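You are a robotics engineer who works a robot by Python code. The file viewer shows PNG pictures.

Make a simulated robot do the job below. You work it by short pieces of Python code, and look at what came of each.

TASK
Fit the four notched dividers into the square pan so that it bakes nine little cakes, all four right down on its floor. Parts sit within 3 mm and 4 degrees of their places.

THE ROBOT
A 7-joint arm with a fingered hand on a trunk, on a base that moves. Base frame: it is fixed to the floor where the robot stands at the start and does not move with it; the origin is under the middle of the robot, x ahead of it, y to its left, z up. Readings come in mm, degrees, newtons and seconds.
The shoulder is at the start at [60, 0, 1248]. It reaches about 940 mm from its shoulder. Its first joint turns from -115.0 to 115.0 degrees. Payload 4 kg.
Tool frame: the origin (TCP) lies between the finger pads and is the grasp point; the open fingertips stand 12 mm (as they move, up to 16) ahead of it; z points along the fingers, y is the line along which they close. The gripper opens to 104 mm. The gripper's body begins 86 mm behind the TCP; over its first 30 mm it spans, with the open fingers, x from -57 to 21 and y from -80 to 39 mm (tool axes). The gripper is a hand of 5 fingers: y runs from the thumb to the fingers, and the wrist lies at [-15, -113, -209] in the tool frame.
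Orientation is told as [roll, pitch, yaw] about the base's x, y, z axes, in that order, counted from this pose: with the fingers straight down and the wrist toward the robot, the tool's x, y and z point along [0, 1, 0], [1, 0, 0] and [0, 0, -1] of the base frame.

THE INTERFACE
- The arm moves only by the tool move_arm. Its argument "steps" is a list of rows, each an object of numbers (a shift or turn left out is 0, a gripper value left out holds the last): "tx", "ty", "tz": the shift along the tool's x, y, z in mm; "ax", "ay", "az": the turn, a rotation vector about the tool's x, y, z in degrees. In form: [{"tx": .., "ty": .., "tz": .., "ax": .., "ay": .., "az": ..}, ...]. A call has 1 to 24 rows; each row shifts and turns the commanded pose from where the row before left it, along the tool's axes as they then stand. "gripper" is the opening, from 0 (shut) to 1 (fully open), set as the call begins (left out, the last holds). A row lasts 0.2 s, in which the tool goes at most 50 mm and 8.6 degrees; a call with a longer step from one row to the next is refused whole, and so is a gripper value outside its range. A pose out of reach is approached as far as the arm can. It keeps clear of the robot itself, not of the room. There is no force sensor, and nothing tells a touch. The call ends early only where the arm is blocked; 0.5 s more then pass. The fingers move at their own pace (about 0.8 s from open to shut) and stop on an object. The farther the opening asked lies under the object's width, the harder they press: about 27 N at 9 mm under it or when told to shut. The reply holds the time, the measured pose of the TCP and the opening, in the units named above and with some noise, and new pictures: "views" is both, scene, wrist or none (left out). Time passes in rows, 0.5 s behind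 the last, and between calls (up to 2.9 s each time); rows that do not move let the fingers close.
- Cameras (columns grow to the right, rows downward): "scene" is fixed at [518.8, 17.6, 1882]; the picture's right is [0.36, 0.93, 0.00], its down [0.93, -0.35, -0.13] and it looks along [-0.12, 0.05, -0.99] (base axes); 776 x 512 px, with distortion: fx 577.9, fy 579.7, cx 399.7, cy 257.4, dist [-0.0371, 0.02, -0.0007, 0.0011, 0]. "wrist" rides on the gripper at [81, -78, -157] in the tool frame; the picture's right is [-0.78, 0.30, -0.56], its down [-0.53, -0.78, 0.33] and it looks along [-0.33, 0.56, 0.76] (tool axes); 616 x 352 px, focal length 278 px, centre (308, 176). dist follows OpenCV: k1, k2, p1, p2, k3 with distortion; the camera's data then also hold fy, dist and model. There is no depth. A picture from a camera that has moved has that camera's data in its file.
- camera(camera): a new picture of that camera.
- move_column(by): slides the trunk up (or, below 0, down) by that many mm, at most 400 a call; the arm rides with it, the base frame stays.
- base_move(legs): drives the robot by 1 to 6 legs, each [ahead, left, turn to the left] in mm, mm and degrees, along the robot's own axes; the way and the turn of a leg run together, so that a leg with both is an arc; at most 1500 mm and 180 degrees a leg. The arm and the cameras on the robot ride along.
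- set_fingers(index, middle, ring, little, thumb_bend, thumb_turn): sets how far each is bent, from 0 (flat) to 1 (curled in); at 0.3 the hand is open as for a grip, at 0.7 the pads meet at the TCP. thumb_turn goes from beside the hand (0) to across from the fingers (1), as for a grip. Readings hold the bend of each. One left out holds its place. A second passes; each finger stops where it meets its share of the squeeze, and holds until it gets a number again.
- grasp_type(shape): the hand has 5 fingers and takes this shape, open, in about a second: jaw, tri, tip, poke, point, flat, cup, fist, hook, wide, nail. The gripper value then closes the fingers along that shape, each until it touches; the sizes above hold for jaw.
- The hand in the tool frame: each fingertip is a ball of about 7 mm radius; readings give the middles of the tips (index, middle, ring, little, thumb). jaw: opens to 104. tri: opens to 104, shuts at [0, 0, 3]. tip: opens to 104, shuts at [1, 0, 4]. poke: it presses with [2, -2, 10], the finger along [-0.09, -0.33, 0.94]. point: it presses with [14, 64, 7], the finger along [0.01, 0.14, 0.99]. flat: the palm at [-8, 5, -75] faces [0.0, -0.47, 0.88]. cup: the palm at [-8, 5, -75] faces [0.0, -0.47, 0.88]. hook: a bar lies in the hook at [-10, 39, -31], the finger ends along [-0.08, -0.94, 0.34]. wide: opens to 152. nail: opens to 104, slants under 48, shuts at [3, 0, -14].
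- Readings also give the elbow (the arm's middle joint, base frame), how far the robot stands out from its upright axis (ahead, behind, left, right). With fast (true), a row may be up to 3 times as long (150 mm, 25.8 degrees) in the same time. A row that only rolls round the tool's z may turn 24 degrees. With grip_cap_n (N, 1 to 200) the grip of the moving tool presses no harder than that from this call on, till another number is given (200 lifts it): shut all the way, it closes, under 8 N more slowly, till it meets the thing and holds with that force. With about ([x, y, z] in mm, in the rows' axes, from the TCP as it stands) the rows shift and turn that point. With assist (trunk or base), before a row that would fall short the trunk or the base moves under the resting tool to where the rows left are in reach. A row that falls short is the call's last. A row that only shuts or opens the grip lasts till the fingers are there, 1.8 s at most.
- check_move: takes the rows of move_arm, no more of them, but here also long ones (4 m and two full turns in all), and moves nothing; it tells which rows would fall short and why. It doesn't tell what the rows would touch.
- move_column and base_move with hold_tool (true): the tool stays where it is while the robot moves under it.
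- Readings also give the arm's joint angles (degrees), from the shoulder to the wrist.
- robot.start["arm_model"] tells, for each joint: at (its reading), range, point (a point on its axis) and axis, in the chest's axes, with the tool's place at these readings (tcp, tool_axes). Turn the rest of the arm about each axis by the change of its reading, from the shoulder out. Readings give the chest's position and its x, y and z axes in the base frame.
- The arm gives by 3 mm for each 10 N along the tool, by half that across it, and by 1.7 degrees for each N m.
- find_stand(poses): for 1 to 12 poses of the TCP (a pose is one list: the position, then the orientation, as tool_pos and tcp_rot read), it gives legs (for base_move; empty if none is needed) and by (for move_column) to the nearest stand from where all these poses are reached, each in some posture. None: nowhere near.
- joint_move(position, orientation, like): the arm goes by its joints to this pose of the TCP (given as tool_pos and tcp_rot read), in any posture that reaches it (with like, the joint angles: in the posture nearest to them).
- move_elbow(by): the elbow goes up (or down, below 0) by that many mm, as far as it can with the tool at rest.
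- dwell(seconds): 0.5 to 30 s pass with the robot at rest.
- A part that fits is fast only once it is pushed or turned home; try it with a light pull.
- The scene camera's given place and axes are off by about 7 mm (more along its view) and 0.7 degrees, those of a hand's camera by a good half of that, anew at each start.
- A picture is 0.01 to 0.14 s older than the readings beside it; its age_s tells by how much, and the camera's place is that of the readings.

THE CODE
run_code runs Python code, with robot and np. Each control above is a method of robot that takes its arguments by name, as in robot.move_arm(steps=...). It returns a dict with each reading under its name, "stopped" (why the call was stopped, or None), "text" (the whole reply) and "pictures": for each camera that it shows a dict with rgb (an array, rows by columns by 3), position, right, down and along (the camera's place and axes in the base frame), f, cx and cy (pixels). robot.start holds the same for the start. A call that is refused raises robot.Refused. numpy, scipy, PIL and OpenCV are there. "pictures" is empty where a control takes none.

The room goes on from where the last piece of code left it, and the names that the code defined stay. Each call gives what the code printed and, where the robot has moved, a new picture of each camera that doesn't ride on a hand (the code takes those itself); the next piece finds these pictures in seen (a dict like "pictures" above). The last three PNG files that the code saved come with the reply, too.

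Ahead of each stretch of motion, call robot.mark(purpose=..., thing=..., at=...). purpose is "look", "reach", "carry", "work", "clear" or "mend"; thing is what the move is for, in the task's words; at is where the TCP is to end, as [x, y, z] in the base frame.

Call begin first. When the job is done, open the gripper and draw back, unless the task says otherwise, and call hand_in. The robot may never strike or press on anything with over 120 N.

Request:
begin()

```text
The code runs in /workdir/runs/start0.
clock: 0.0
tool_pos: [414.7, -215.0, 1221.3]
tcp_rot: [0.0, 0.0, 0.0]
width: 103.7
shape: jaw
bend: [0.3, 0.3, 0.3, 0.3, 0.3, 0.97]
fingertips: [[6.0, 57.8, 2.0], [-10.9, 58.7, 4.0], [-27.6, 58.2, -0.2], [-43.1, 57.7, -18.9], [-0.4, -58.9, 2.0]]
joint angles: [47.9, 4.3, 4.4, 114.2, 39.6, 40.1, -69.7]
elbow: [75.9, -15.7, 1599.1]
trunk travel left (down, up): [-828.0, 162.0]
robot x, y, heading: [0.1, 0.4, -0.0]
stands out: [491.0, 276.0, 276.0, 287.0]
chest position: [-0.2, 1.5, 1247.9]
chest axes: [[1.0, 0.0, -0.0007], [0.0, 1.0, -0.0001], [0.0007, 0.0001, 1.0]]
at 0 s; pictures: scene
```

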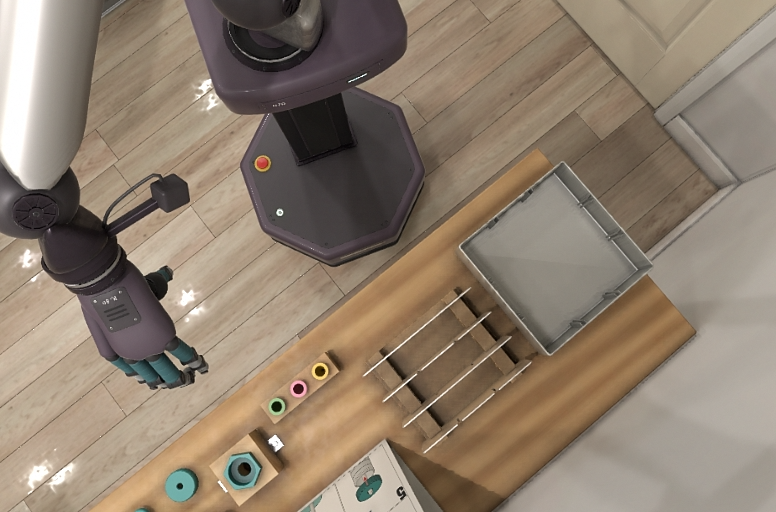

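```python
from PIL import Image
import cv2, json
print({k:v for k,v in robot.start.items() if k not in('pictures','text')})
p=robot.start['pictures']['scene']
print({k:v for k,v in p.items() if k!='rgb'})
S0=p
im=Image.fromarray(p['rgb'])
im.crop((340,250,560,470)).resize((1100,1100),Image.BICUBIC).save('a.png')
im.crop((440,140,670,370)).resize((1150,1150),Image.BICUBIC).save('b.png')
r=robot.camera(camera='wrist')
w=r['pictures']['wrist']
print({k:v for k,v in w.items() if k!='rgb'})
Image.fromarray(w['rgb']).resize((1232,704),Image.BICUBIC).save('c.png')
```

```text
{'stopped': None, 'clock': 0.0, 'tool_pos': [414.7, -215.0, 1221.3], 'tcp_rot': [0.0, 0.0, 0.0], 'width': 103.7, 'shape': 'jaw', 'bend': [0.3, 0.3, 0.3, 0.3, 0.3, 0.97], 'fingertips': [[6.0, 57.8, 2.0], [-10.9, 58.7, 4.0], [-27.6, 58.2, -0.2], [-43.1, 57.7, -18.9], [-0.4, -58.9, 2.0]], 'joint angles': [47.9, 4.3, 4.4, 114.2, 39.6, 40.1, -69.7], 'elbow': [75.9, -15.7, 1599.1], 'trunk travel left (down, up)': [-828.0, 162.0], 'robot x, y, heading': [0.1, 0.4, -0.0], 'stands out': [491.0, 276.0, 276.0, 287.0], 'chest position': [-0.2, 1.5, 1247.9], 'chest axes': [[1.0, 0.0, -0.0007], [0.0, 1.0, -0.0001], [0.0007, 0.0001, 1.0]], 'arm_model': {'at': [47.88, 4.25, 4.36, 114.24, 39.57, 40.06, -69.68], 'range': [[-112.0, 112.0], [-18.0, 155.0], [-147.0, 147.0], [2.0, 152.0], [-164.0, 164.0], [-115.0, 115.0], [-172.0, 172.0]], 'point': [[59.2, -0.1, -99.8], [59.2, -0.1, 0.2], [64.3, -5.9, 104.9], [76.3, -19.4, 349.2], [148.0, -87.0, 295.8], [300.1, -230.6, 182.5], [342.3, -230.6, 126.6]], 'axis': [[0.0007, 0.0001, -1.0], [0.7418, 0.6706, 0.0005], [0.0491, -0.0551, 0.9973], [0.6888, 0.7249, 0.0061], [0.6394, -0.6035, -0.4764], [0.7486, 0.3472, 0.5648], [0.6023, 0.0001, -0.7983]], 'slides': [False, False, False, False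, False, False, False], 'tcp': [413.7, -215.6, -26.7], 'tool_axes': [[0.0, 1.0, 0.0001], [1.0, 0.0, 0.0006], [0.0006, 0.0001, -1.0]]}}
{'position': array([ 518.8,   17.6, 1882. ]), 'right': array([0.3575, 0.9339, 0.    ]), 'down': array([ 0.9258, -0.3544, -0.1313]), 'along': array([-0.1226,  0.0469, -0.9913]), 'f': 577.9, 'cx': 399.7, 'cy': 257.4, 'fy': 579.7, 'dist': array([-0.0371,  0.02  , -0.0007,  0.0011,  0.    ]), 'model': 'radial', 'age_s': 0.091}
{'position': array([ 338. , -133.7, 1378.5]), 'right': array([ 0.2967, -0.7755,  0.5574]), 'down': array([-0.7768, -0.5354, -0.3315]), 'along': array([ 0.5555, -0.3346, -0.7612]), 'f': 277.5, 'cx': 308.0, 'cy': 176.0, 'age_s': 0.063}
at 0 s; pictures: a.png, b.png, c.png
```

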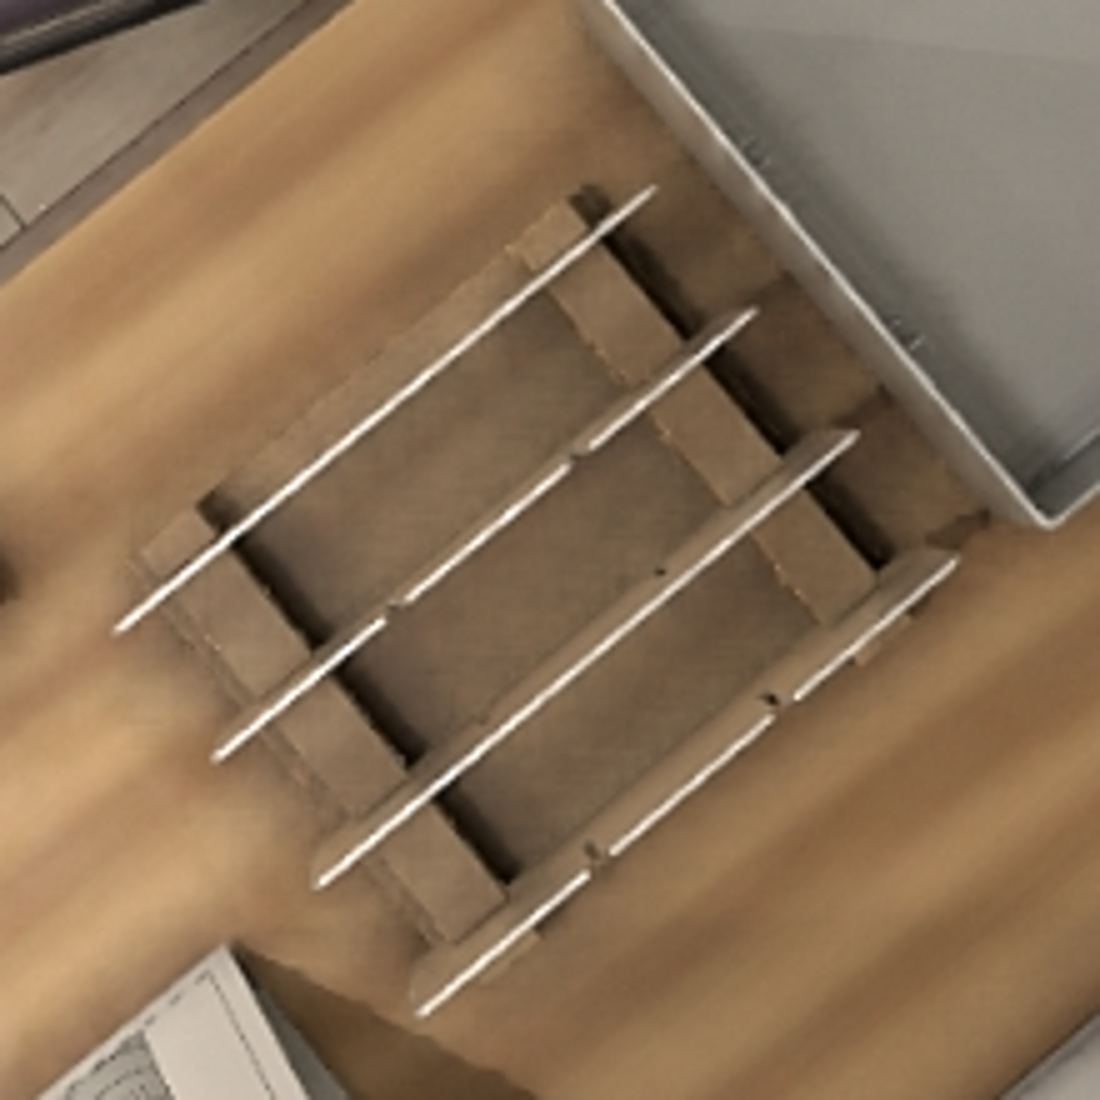

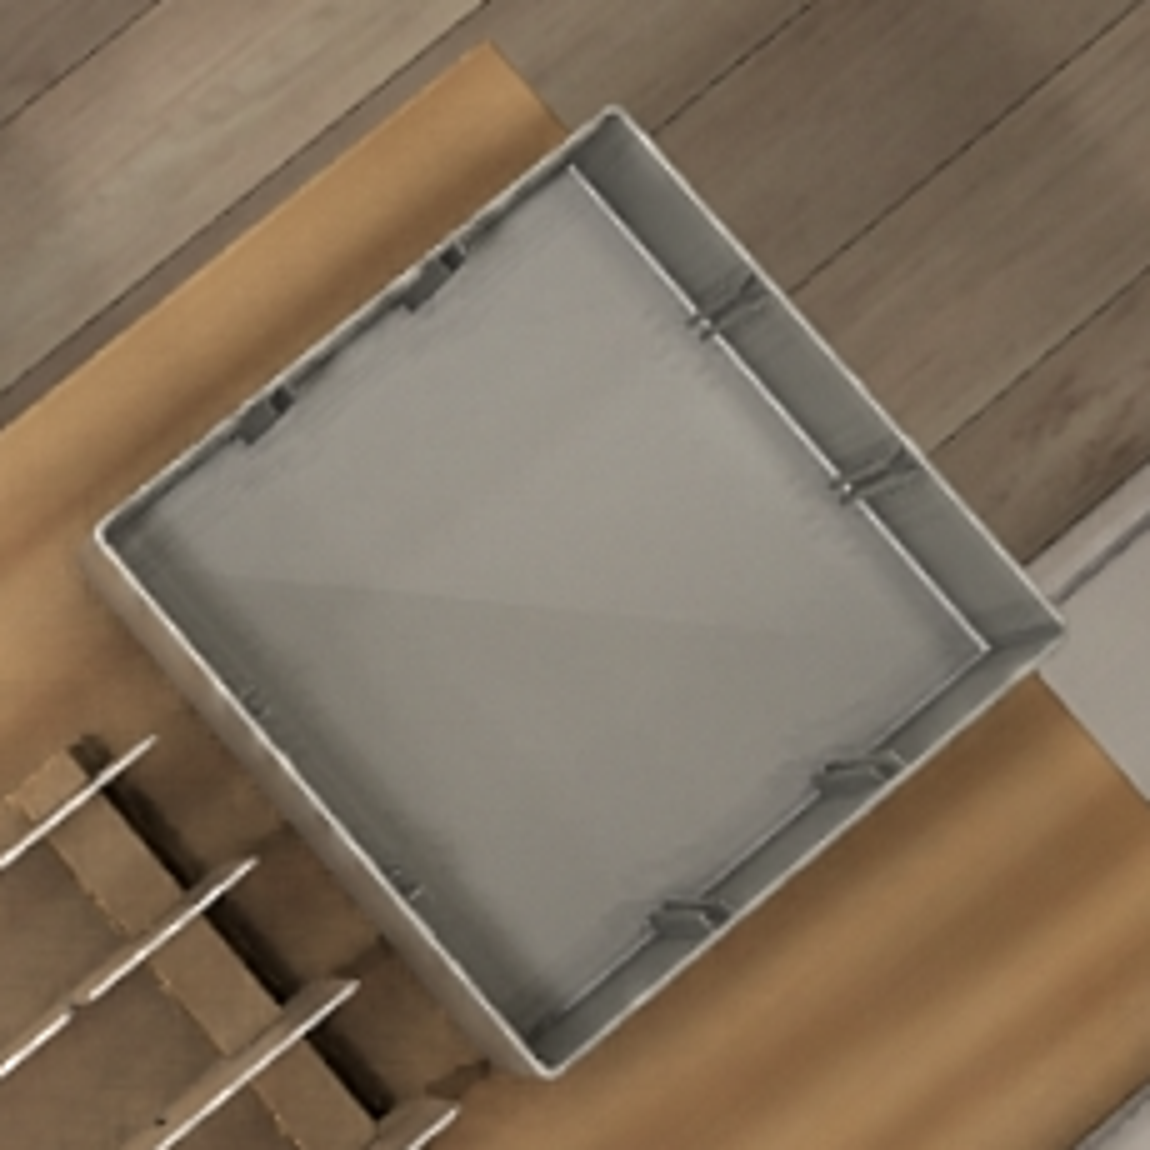

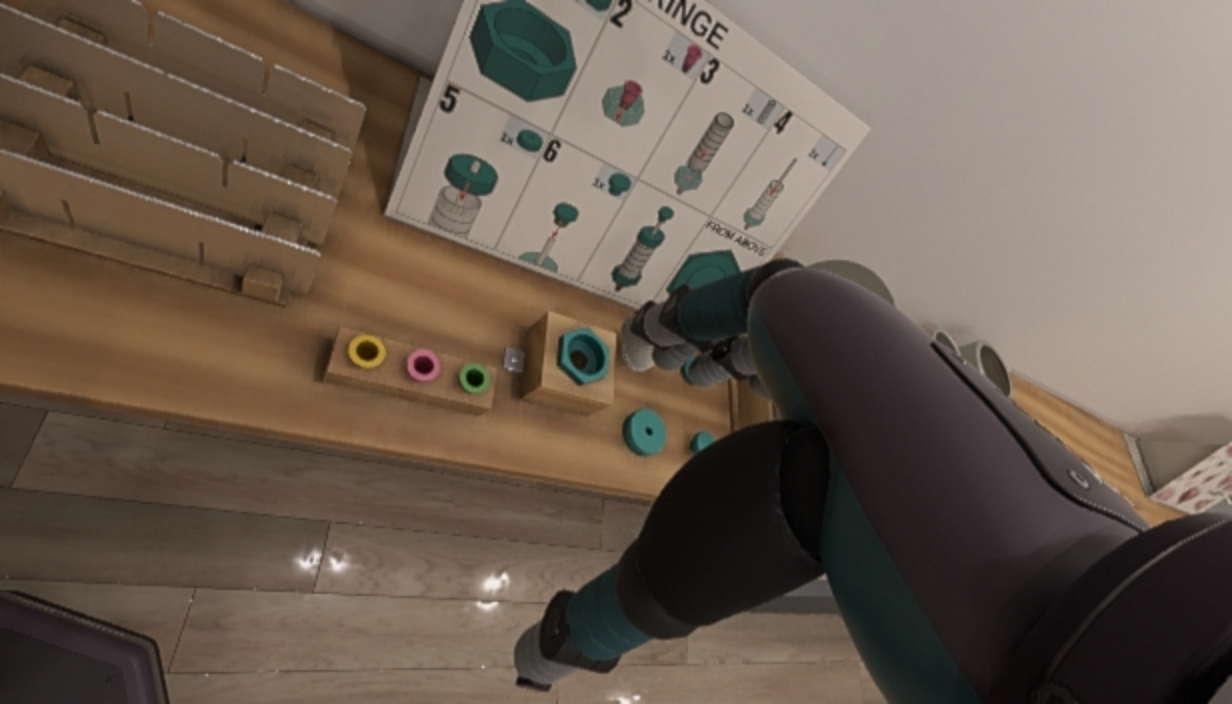

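```python
W0=w
def ray(p,u,v):
    fx=p['f'];fy=p.get('fy',fx)
    if 'dist' in p:
        K=np.array([[fx,0,p['cx']],[0,fy,p['cy']],[0,0,1.]])
        x,y=cv2.undistortPoints(np.array([[[u,v]]],float),K,np.array(p['dist'],float))[0,0]
    else: x,y=(u-p['cx'])/fx,(v-p['cy'])/fy
    d=x*np.array(p['right'])+y*np.array(p['down'])+np.array(p['along'])
    return np.array(p['position'],float),d/np.linalg.norm(d)
def onz(p,u,v,z):
    o,d=ray(p,u,v); return o+d*(z-o[2])/d[2]
def proj(p,X):
    X=np.atleast_2d(np.array(X,float))-np.array(p['position'])
    z=X@p['along'];x=X@p['right']/z;y=X@p['down']/z
    if 'dist' in p:
        k1,k2,p1,p2,k3=p['dist'];r2=x*x+y*y;s=1+k1*r2+k2*r2**2+k3*r2**3
        x,y=x*s+2*p1*x*y+p2*(r2+2*x*x),y*s+p1*(r2+2*y*y)+2*p2*x*y
    return np.c_[p['f']*x+p['cx'],p.get('fy',p['f'])*y+p['cy']]
def tri(obs):
    A=np.zeros((3,3));b=np.zeros(3)
    rs=[ray(*o) for o in obs]
    for o,d in rs:
        M=np.eye(3)-np.outer(d,d);A+=M;b+=M@o
    X=np.linalg.solve(A,b)
    return X,[round(float(np.linalg.norm(np.cross(X-o,d))),1) for o,d in rs]
def crop(p,box,s,name,gain=1.0):
    a=np.clip(p['rgb'].astype(float)*gain,0,255).astype(np.uint8)
    Image.fromarray(a).crop(box).resize(((box[2]-box[0])*s,(box[3]-box[1])*s),Image.BICUBIC).save(name)
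np.set_printoptions(precision=1,suppress=True)
crop(W0,(0,0,210,170),6,'a.png',1.5)
def sa(x,y): return (S0,340+x/5-.5,250+y/5-.5)
def w2(x,y): return (W0,x/2-.5,y/2-.5)
for a,b in [((117,632),(319,255)),((215,760),(335,198)),((317,886),(351,149)),((418,1016),(365,104)),((385,620),(222,157)),((408,601),(231,161)),((570,463),(104,114)),((590,872),(272,65))]:
    print(tri([sa(*a),w2(*b)]))
for a,b in [((320,371),(367,351)),((298,388.5),(423,365)),((277,406),(473,378)),((181,485),(647,431))]:
    print(tri([(S0,*a),w2(*b)]))
```

```text
(array([559. , -60. , 962.7]), [0.6, 0.6])
(array([605.6, -44. , 969. ]), [0.3, 0.3])
(array([652.2, -28.4, 970.8]), [0.1, 0.1])
(array([698.9, -13.1, 972.6]), [0.3, 0.3])
(array([582.7,  23. , 970.4]), [3.4, 3.4])
(array([584.4,  26.1, 962.5]), [3.6, 3.6])
(array([561.7,  91. , 964.9]), [1.5, 1.5])
(array([678.4,  52.4, 967.7]), [0.8, 0.8])
(array([ 528.3, -125.8,  925. ]), [0.5, 0.5])
(array([ 541.7, -168.5,  927.1]), [0.4, 0.4])
(array([ 555.8, -210.4,  925.9]), [0.7, 0.7])
(array([ 619.7, -407. ,  904.9]), [1.7, 1.7])
at 0 s; pictures: a.png
```

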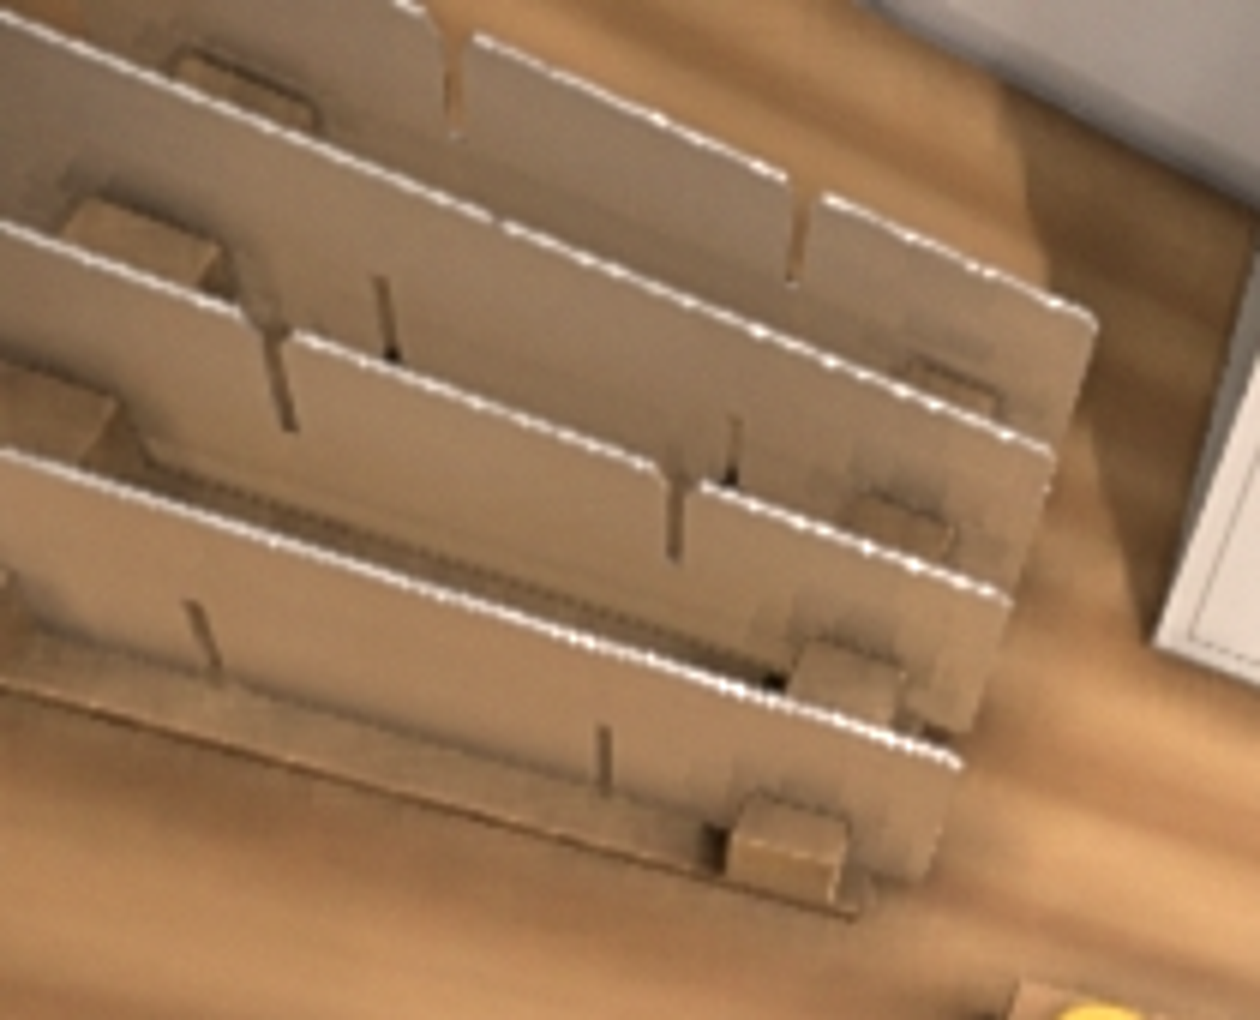

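```python
def sb(x,y): return (S0,440+x/5-.5,140+y/5-.5)
ends=[((117,632),(657,187)),((215,760),(757,311)),((317,886),(858,433)),((418,1016),(958,559))]
for z in (968,):
    for a,b in ends:
        A=onz(*sa(*a),z);B=onz(*sa(*b),z)
        print(A,B,(A+B)/2,round(np.linalg.norm(A-B),1),np.degrees(np.arctan2(*(B-A)[1::-1])))
pc=[(97,535),(614,106),(1065,628),(548,1078)]
for z in (950,960,970):
    P=np.array([onz(*sb(*c),z) for c in pc]);print(z,P,P.mean(0),[round(np.linalg.norm(P[i]-P[i-1]),1) for i in range(4)],[round(np.degrees(np.arctan2(*(P[i]-P[i-1])[1::-1])),1) for i in range(4)])
for z in (900,905,910):
    P=np.array([onz(*sb(*c),z) for c in [(570,165),(989,650)]]);print(z,P)
for u,v in [(537,148),(696,333),(90,511),(495,511),(650,277)]:
    print(onz(S0,u,v,902))
print(tri([(S0,386.5,439),w2(386,214)]))
print(onz(*w2(870,128),1100), onz(*w2(870,128),1050))
crop(S0,(520,230,660,360),9,'a.png',1.3)
crop(S0,(450,150,600,280),9,'b.png',1.3)
```

```text
[558.5 -59.  968. ] [490.  149.4 968. ] [524.3  45.2 968. ] 219.4 108.1840233096536
[605.8 -44.3 968. ] [537.6 164.4 968. ] [571.7  60.  968. ] 219.5 108.09146441087326
[652.6 -28.4 968. ] [584.3 179.7 968. ] [618.5  75.6 968. ] 219.0 108.15063872346867
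[699.9 -13.5 968. ] [631.7 194.1 968. ] [665.8  90.3 968. ] 218.5 108.20482433207103
950 [[421.4 158.3 950. ]
 [349.  372.9 950. ]
 [563.  442.5 950. ]
 [635.2 228.2 950. ]] [492.2 300.5 950. ] [np.float64(225.0), np.float64(226.5), np.float64(225.0), np.float64(226.1)] [np.float64(-161.9), np.float64(108.6), np.float64(18.0), np.float64(-71.4)]
960 [[422.4 156.7 960. ]
 [350.8 369.1 960. ]
 [562.5 437.9 960. ]
 [634.  226.  960. ]] [492.4 297.4 960. ] [np.float64(222.6), np.float64(224.1), np.float64(222.5), np.float64(223.7)] [np.float64(-161.9), np.float64(108.6), np.float64(18.0), np.float64(-71.4)]
970 [[423.5 155.2 970. ]
 [352.7 365.3 970. ]
 [562.  433.3 970. ]
 [632.8 223.7 970. ]] [492.7 294.4 970. ] [np.float64(220.2), np.float64(221.7), np.float64(220.1), np.float64(221.3)] [np.float64(-161.9), np.float64(108.6), np.float64(18.0), np.float64(-71.4)]
900 [[354.  369.1 900. ]
 [562.8 437.5 900. ]]
905 [[354.8 367.4 905. ]
 [562.6 435.4 905. ]]
910 [[355.7 365.6 910. ]
 [562.4 433.3 910. ]]
[303.2 358.6 902. ]
[697.5 486.5 902. ]
[ 606.8 -560.7  902. ]
[841.   60.2 902. ]
[582.4 451.9 902. ]
(array([673.5, -66.6, 890. ]), [1.6, 1.6])
[1089.5 -485.7 1100. ] [1224.4 -548.9 1050. ]
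at 0 s; pictures: a.png, b.png
```

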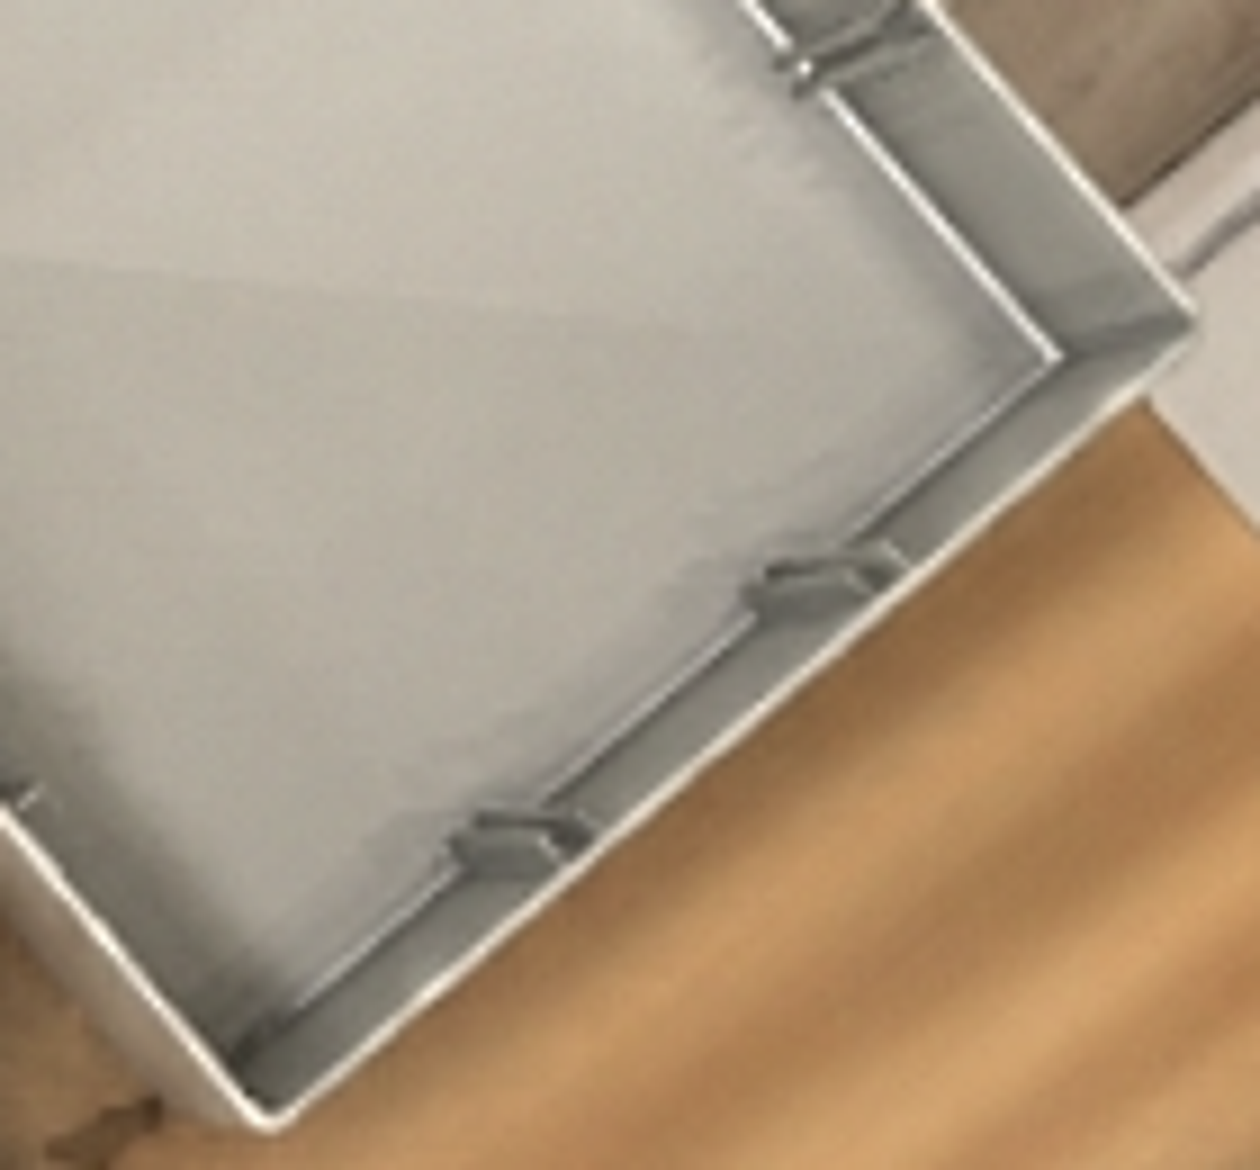

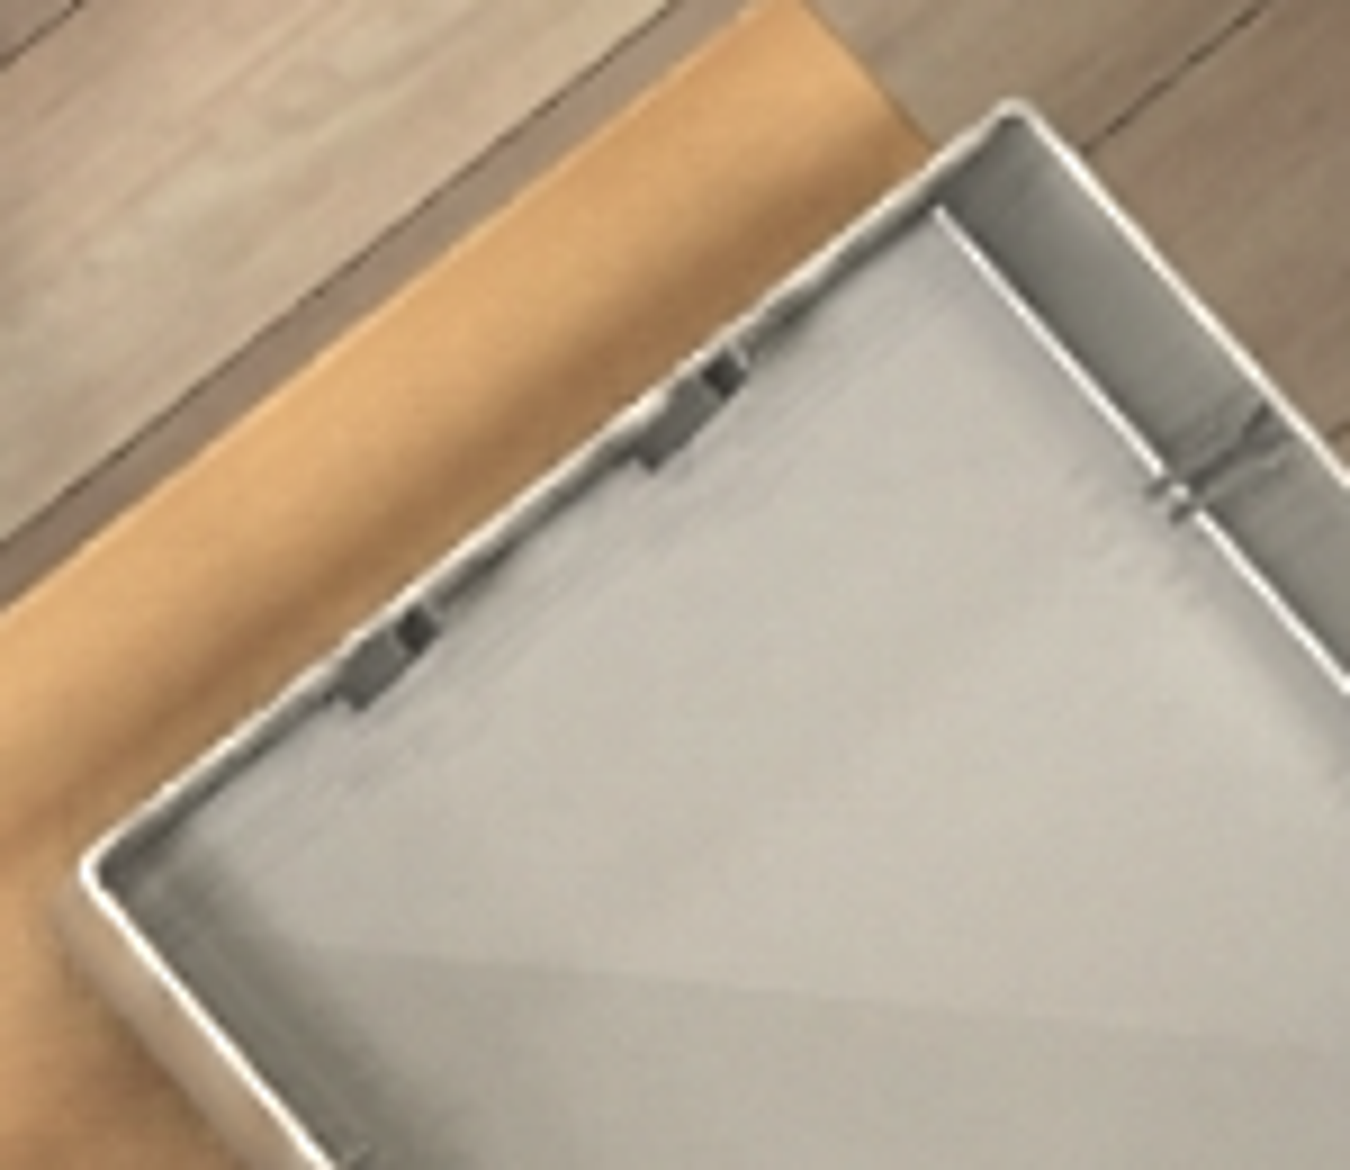

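```python
from scipy.spatial.transform import Rotation as Rot, Slerp
from scipy.interpolate import CubicSpline, PchipInterpolator
R0=np.array([[0,1,0],[1,0,0],[0,0,-1.]]).T
def RM(rpy): return Rot.from_euler('xyz',rpy,degrees=True).as_matrix()@R0
def RPY(R): return Rot.from_matrix(R@R0.T).as_euler('xyz',degrees=True)
CMD=[np.array(robot.start['tool_pos'],float),RM(robot.start['tcp_rot'])]
def rows_from(poses,start=None):
    p,R=start or CMD; out=[]
    for q,Q in poses:
        t=R.T@(q-p); a=Rot.from_matrix(R.T@Q).as_rotvec(degrees=True)
        out.append(dict(tx=float(t[0]),ty=float(t[1]),tz=float(t[2]),ax=float(a[0]),ay=float(a[1]),az=float(a[2])))
        p,R=q,Q
    return out
TH=18.2
U=np.array([np.cos(np.radians(TH)),np.sin(np.radians(TH)),0]);V=np.array([-U[1],U[0],0]);Z=np.array([0,0,1.])
PC=np.array([492.4,297.4,950])
def P3(p,z): return np.array([p[0],p[1],z],float)
D2=np.array([571.7,60,955]);D4=np.array([665.8,90.3,955]);D1=np.array([524.3,45.2,955]);D3=np.array([618.5,75.6,955])
for name,seq in {'A':[(P3(D4,1050),18),(D4,18),(P3(D4,1050),18),(P3(PC+37*U,1050),18),(PC+37*U,18),(PC-37*U,18)],
  'B+':[(P3(D1,1050),18),(P3(PC-37*V,1050),108),(PC-37*V,108),(PC+37*V,108)],
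  'B-':[(P3(D1,1050),18),(P3(PC-37*V,1050),-72),(PC-37*V,-72),(PC+37*V,-72)]}.items():
    r=robot.check_move(steps=rows_from([(p,RM([0,0,y])) for p,y in seq]))
    print(name,r['text'])
```

```text
A every row is in reach
fingertips at the last pose, as now bent (base frame): [[510.0, 309.0, 947.0], [517.0, 293.0, 946.0], [522.0, 277.0, 950.0], [525.0, 262.0, 969.0], [401.0, 267.0, 948.0]]
B+ every row is in reach
fingertips at the last pose, as now bent (base frame): [[457.0, 385.0, 947.0], [473.0, 392.0, 946.0], [489.0, 397.0, 950.0], [504.0, 400.0, 969.0], [499.0, 276.0, 948.0]]
B- every row is in reach
fingertips at the last pose, as now bent (base frame): [[504.0, 279.0, 947.0], [488.0, 273.0, 946.0], [472.0, 267.0, 950.0], [457.0, 265.0, 969.0], [462.0, 388.0, 948.0]]
at 0 s; pictures: scene
```

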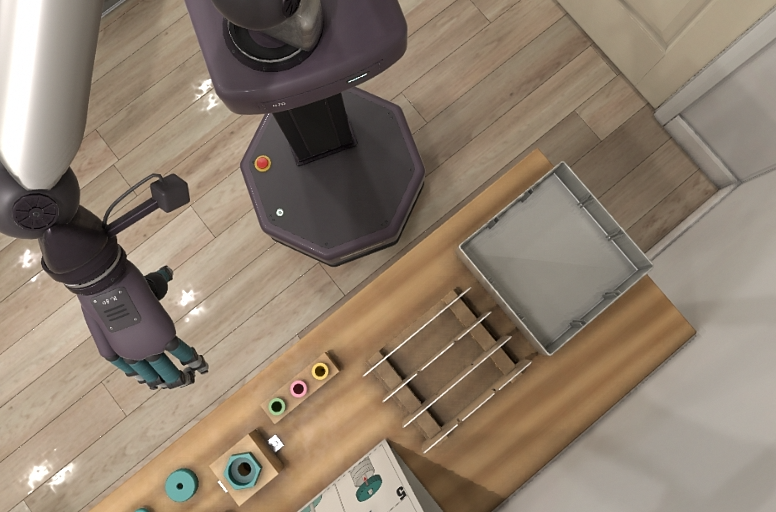

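```python
def shot(cam,n=6):
    ps=[robot.camera(camera=cam) for i in range(n)]
    p=dict(ps[-1]['pictures'][cam])
    p['rgb']=np.mean([q['pictures'][cam]['rgb'].astype(float) for q in ps],0)
    for k in('position','right','down','along'):
        p[k]=np.mean([q['pictures'][cam][k] for q in ps],0)
    if 'tool_pos' in ps[-1]:
        p['tp']=np.mean([q['tool_pos'] for q in ps],0)
        p['tr']=np.mean([q['tcp_rot'] for q in ps],0)
        p['tps']=np.std([q['tool_pos'] for q in ps],0)
        p['tips']=np.mean([q['fingertips'] for q in ps],0)
    return p
S1=shot('scene',10);W1=shot('wrist',10)
print({k:v for k,v in W1.items() if k!='rgb'})
crop(S1,(440,140,670,370),5,'a.png',1.2)
robot.mark(purpose='reach',thing='notched divider (notches up, farthest in the rack)',at=[665.8,90.3,955])
r=robot.grasp_type(shape='tri');print(r['text'])
```

```text
{'position': array([ 338. , -133.7, 1378.5]), 'right': array([ 0.3, -0.8,  0.6]), 'down': array([-0.8, -0.5, -0.3]), 'along': array([ 0.6, -0.3, -0.8]), 'f': 277.5, 'cx': 308.0, 'cy': 176.0, 'age_s': 0.063}
clock: 0.9
tool_pos: [414.5, -214.5, 1221.0]
tcp_rot: [0.0, 0.1, 0.0]
width: 102.2
shape: tri
bend: [0.31, 0.3, 0.92, 0.92, 0.3, 0.97]
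fingertips: [[8.7, 58.4, 3.4], [-8.7, 58.7, 3.1], [-25.0, -8.2, -50.5], [-36.3, -9.2, -55.9], [-0.4, -58.9, 2.0]]
joint angles: [47.8, 4.2, 4.4, 114.3, 39.5, 40.0, -69.6]
elbow: [75.9, -15.7, 1599.1]
trunk travel left (down, up): [-828.0, 162.0]
robot x, y, heading: [0.1, 0.4, -0.0]
stands out: [491.0, 276.0, 276.0, 286.0]
chest position: [-0.2, 1.5, 1247.9]
chest axes: [[1.0, 0.0, -0.0006], [0.0, 1.0, -0.0001], [0.0006, 0.0001, 1.0]]
at 1 s; pictures: scene, a.png
```

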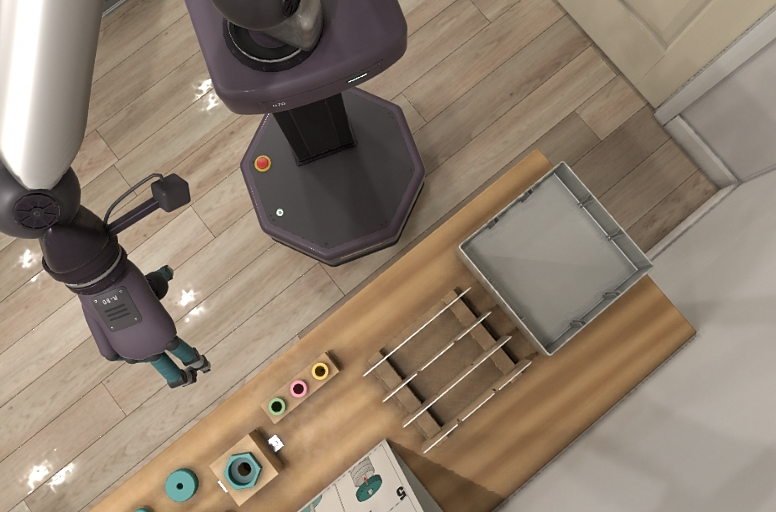

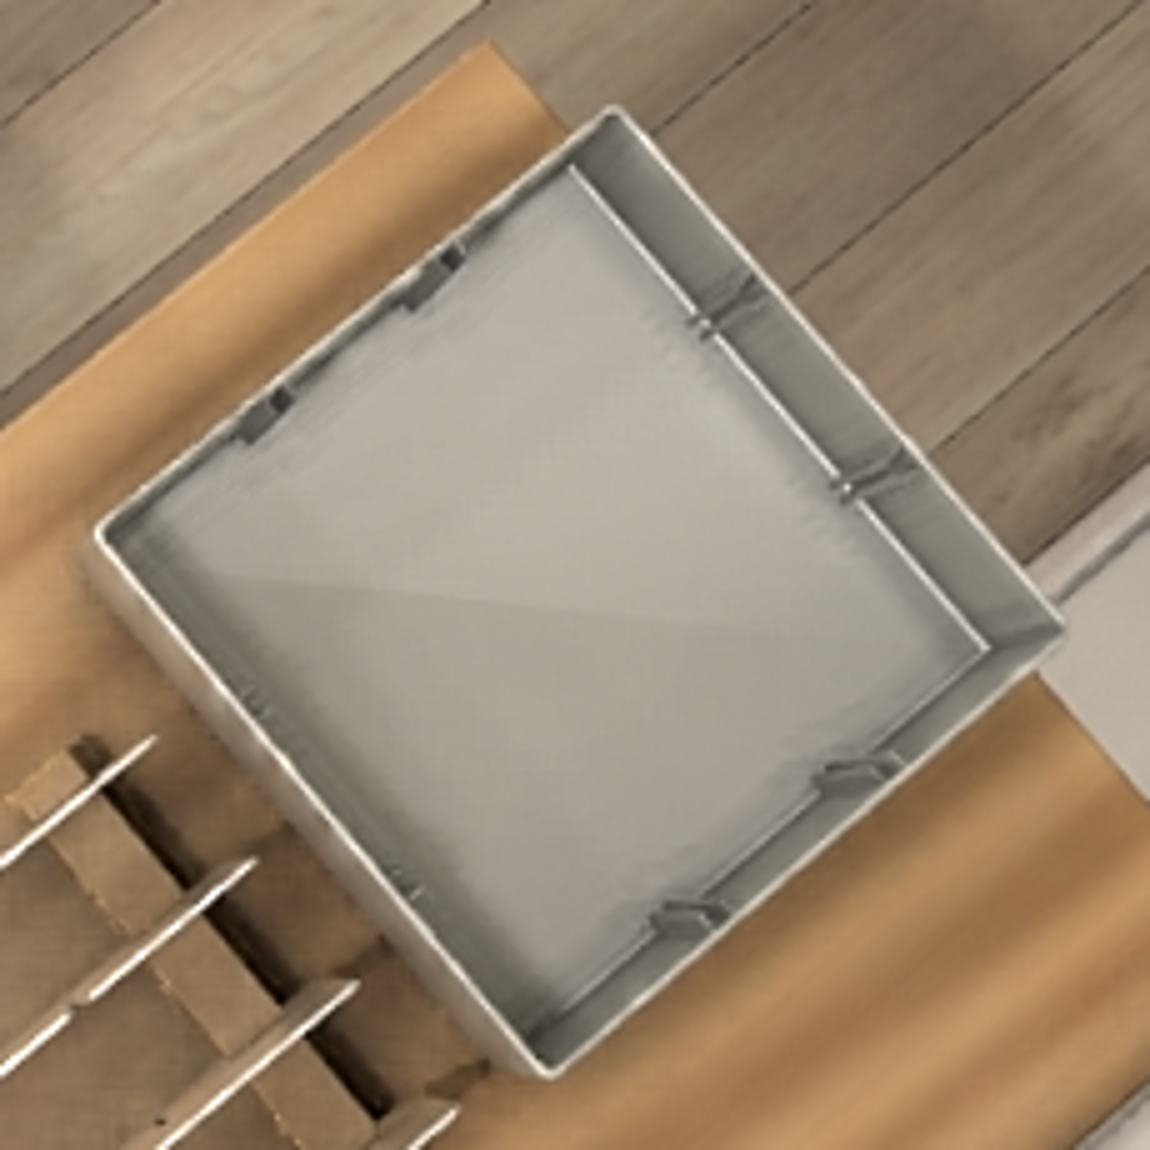

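```python
def path(wps,vmax=40,amax=7.5,n=None,start=None):
    p0,Ra=start or CMD
    P=np.array([p0]+[w[0] for w in wps],float);Rs=Rot.from_matrix([Ra]+[w[1] for w in wps])
    ang=np.degrees([(Rs[i].inv()*Rs[i+1]).magnitude() for i in range(len(P)-1)])
    seg=np.maximum(np.maximum(np.linalg.norm(np.diff(P,axis=0),axis=1),ang*vmax/amax),1e-3)
    s=np.r_[0,np.cumsum(seg)]
    f=PchipInterpolator(s,P) ; sl=Slerp(s,Rs)
    N=n or max(2,int(np.ceil(s[-1]/vmax)))
    while True:
        wgt=np.minimum(1,np.minimum(np.arange(1,N+1),np.arange(N,0,-1))/2.5)
        ss=np.clip(np.cumsum(wgt)/wgt.sum()*s[-1],0,s[-1])
        poses=[(f(x),sl(x).as_matrix()) for x in ss]
        rows=rows_from(poses,start)
        mt=max(np.linalg.norm([r['tx'],r['ty'],r['tz']]) for r in rows);ma=max(np.linalg.norm([r['ax'],r['ay'],r['az']]) for r in rows)
        if mt<=min(49,vmax*1.1) and ma<=8.4: return poses,rows
        N+=1
LOG=[]
def go(wps,vmax=40,amax=7.5,n=None,**kw):
    poses,rows=path(wps,vmax,amax,n)
    assert len(rows)<=24,len(rows)
    r=robot.move_arm(steps=rows,**kw)
    CMD[0],CMD[1]=np.array(poses[-1][0]),poses[-1][1]
    rep(r,len(rows)); return r
def rep(r,n=0):
    global LAST
    LAST=r;LOG.append((CMD[0].copy(),CMD[1].copy(),r))
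    print('rows',n,'stopped',r['stopped'],'cmd',CMD[0],np.round(RPY(CMD[1]),2).tolist(),'meas',r['tool_pos'],r['tcp_rot'],'w',r['width'],'\n tips',r['fingertips'],'\n joints',r['joint angles'],'chest',r['chest position'])
RA=RM([0,0,TH])
r=go([(np.array([560,-20,1160.]),RM([0,0,12])),(P3(D4-12*U,1075),RA)],gripper=0.3)
W2=shot('wrist');S2=shot('scene');W2['r']=r;S2['r']=r
crop(W2,(0,0,616,352),2,'a.png',1.3)
```

```text
rows 12 stopped None cmd [ 654.4   86.6 1075. ] [0.0, 0.0, 18.2] meas [653.5, 85.9, 1075.0] [-0.3, 0.1, 18.3] w 31.5 
 tips [[8.1, 23.6, 4.0], [-9.8, 23.4, 4.1], [-24.8, -7.3, -54.5], [-36.0, -8.3, -61.7], [-0.6, -24.1, 3.3]] 
 joints [0.8, 40.4, 7.2, 90.9, 17.6, 13.6, -30.9] chest [2.5, 0.9, 1249.2]
at 5 s; pictures: scene, a.png
```

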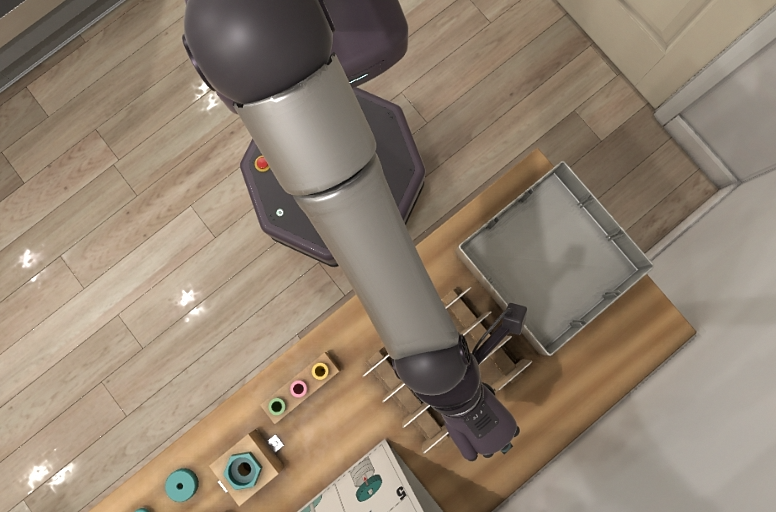

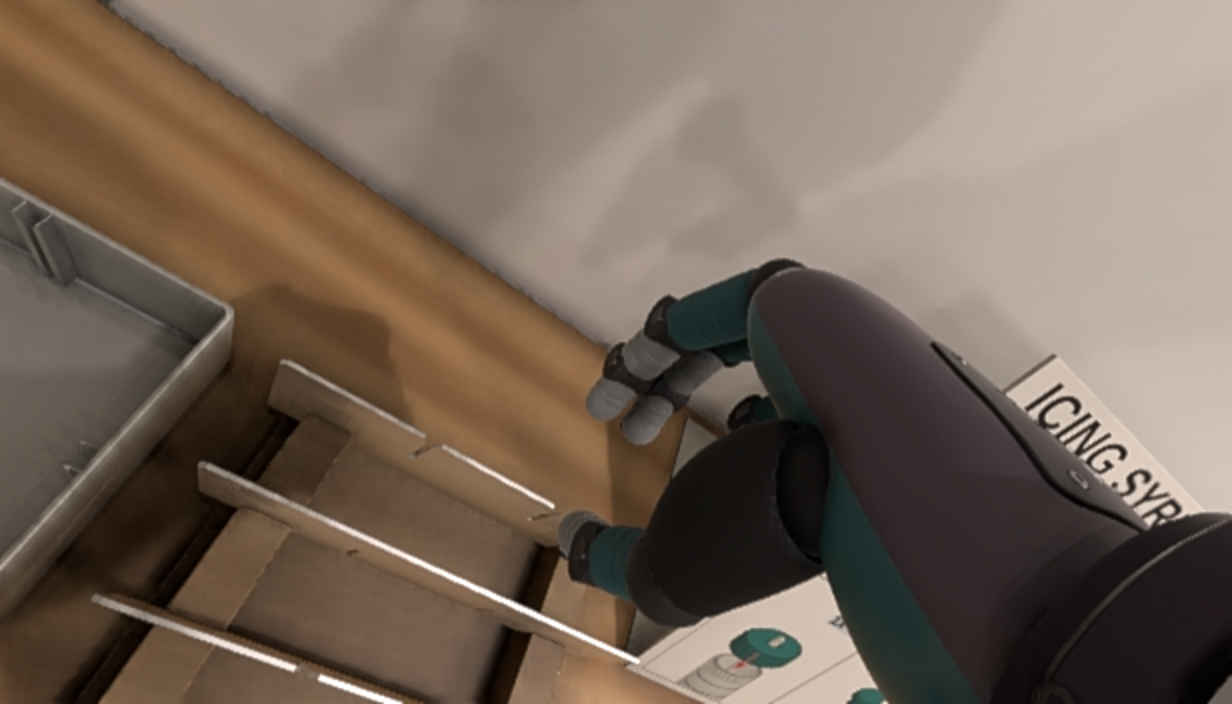

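```python
print({k:v for k,v in W2.items() if k not in('rgb','r')})
crop(W2,(0,80,180,230),7,'a.png',1.6)
crop(W2,(30,200,330,352),4,'b.png',1.5)
crop(S1,(340,250,560,470),5,'c.png',1.0)
for a,b in [((958,559),(284,361)),((858,433),(200,463)),((757,311),(94,597)),((795,699),(425,436)),((773,717),(443,446)),((611,854),(553,508)),((590,447),(297,668)),((570,463),(319,678))]:
    print(tri([sa(*a),(W2,b[0]/2-.5,b[1]/2-.5)]))
print(tri([sb(548,1078),(W2,233/2-.5,310/2-.5)]))
```

```text
{'position': array([ 554.1,  139.7, 1232.6]), 'right': array([ 0.5, -0.6,  0.6]), 'down': array([-0.6, -0.8, -0.3]), 'along': array([ 0.6, -0.1, -0.8]), 'f': 277.5, 'cx': 308.0, 'cy': 176.0, 'age_s': 0.092}
(array([634.5, 198.7, 944.9]), [0.1, 0.1])
(array([587.5, 189.2, 907.7]), [1.6, 1.6])
(array([ 536.4,  159.1, 1005.2]), [0.9, 0.9])
(array([653.3, 130.3, 961.1]), [1.2, 1.2])
(array([655.1, 121.2, 964.9]), [1.5, 1.5])
(array([674.7,  58.6, 966.9]), [2.0, 2.0])
(array([556.3,  98.7, 979.4]), [1.4, 1.4])
(array([558.4,  90.9, 982.1]), [1.5, 1.5])
(array([636.1, 231.5, 939.2]), [1.0, 1.0])
at 5 s; pictures: a.png, b.png, c.png
```

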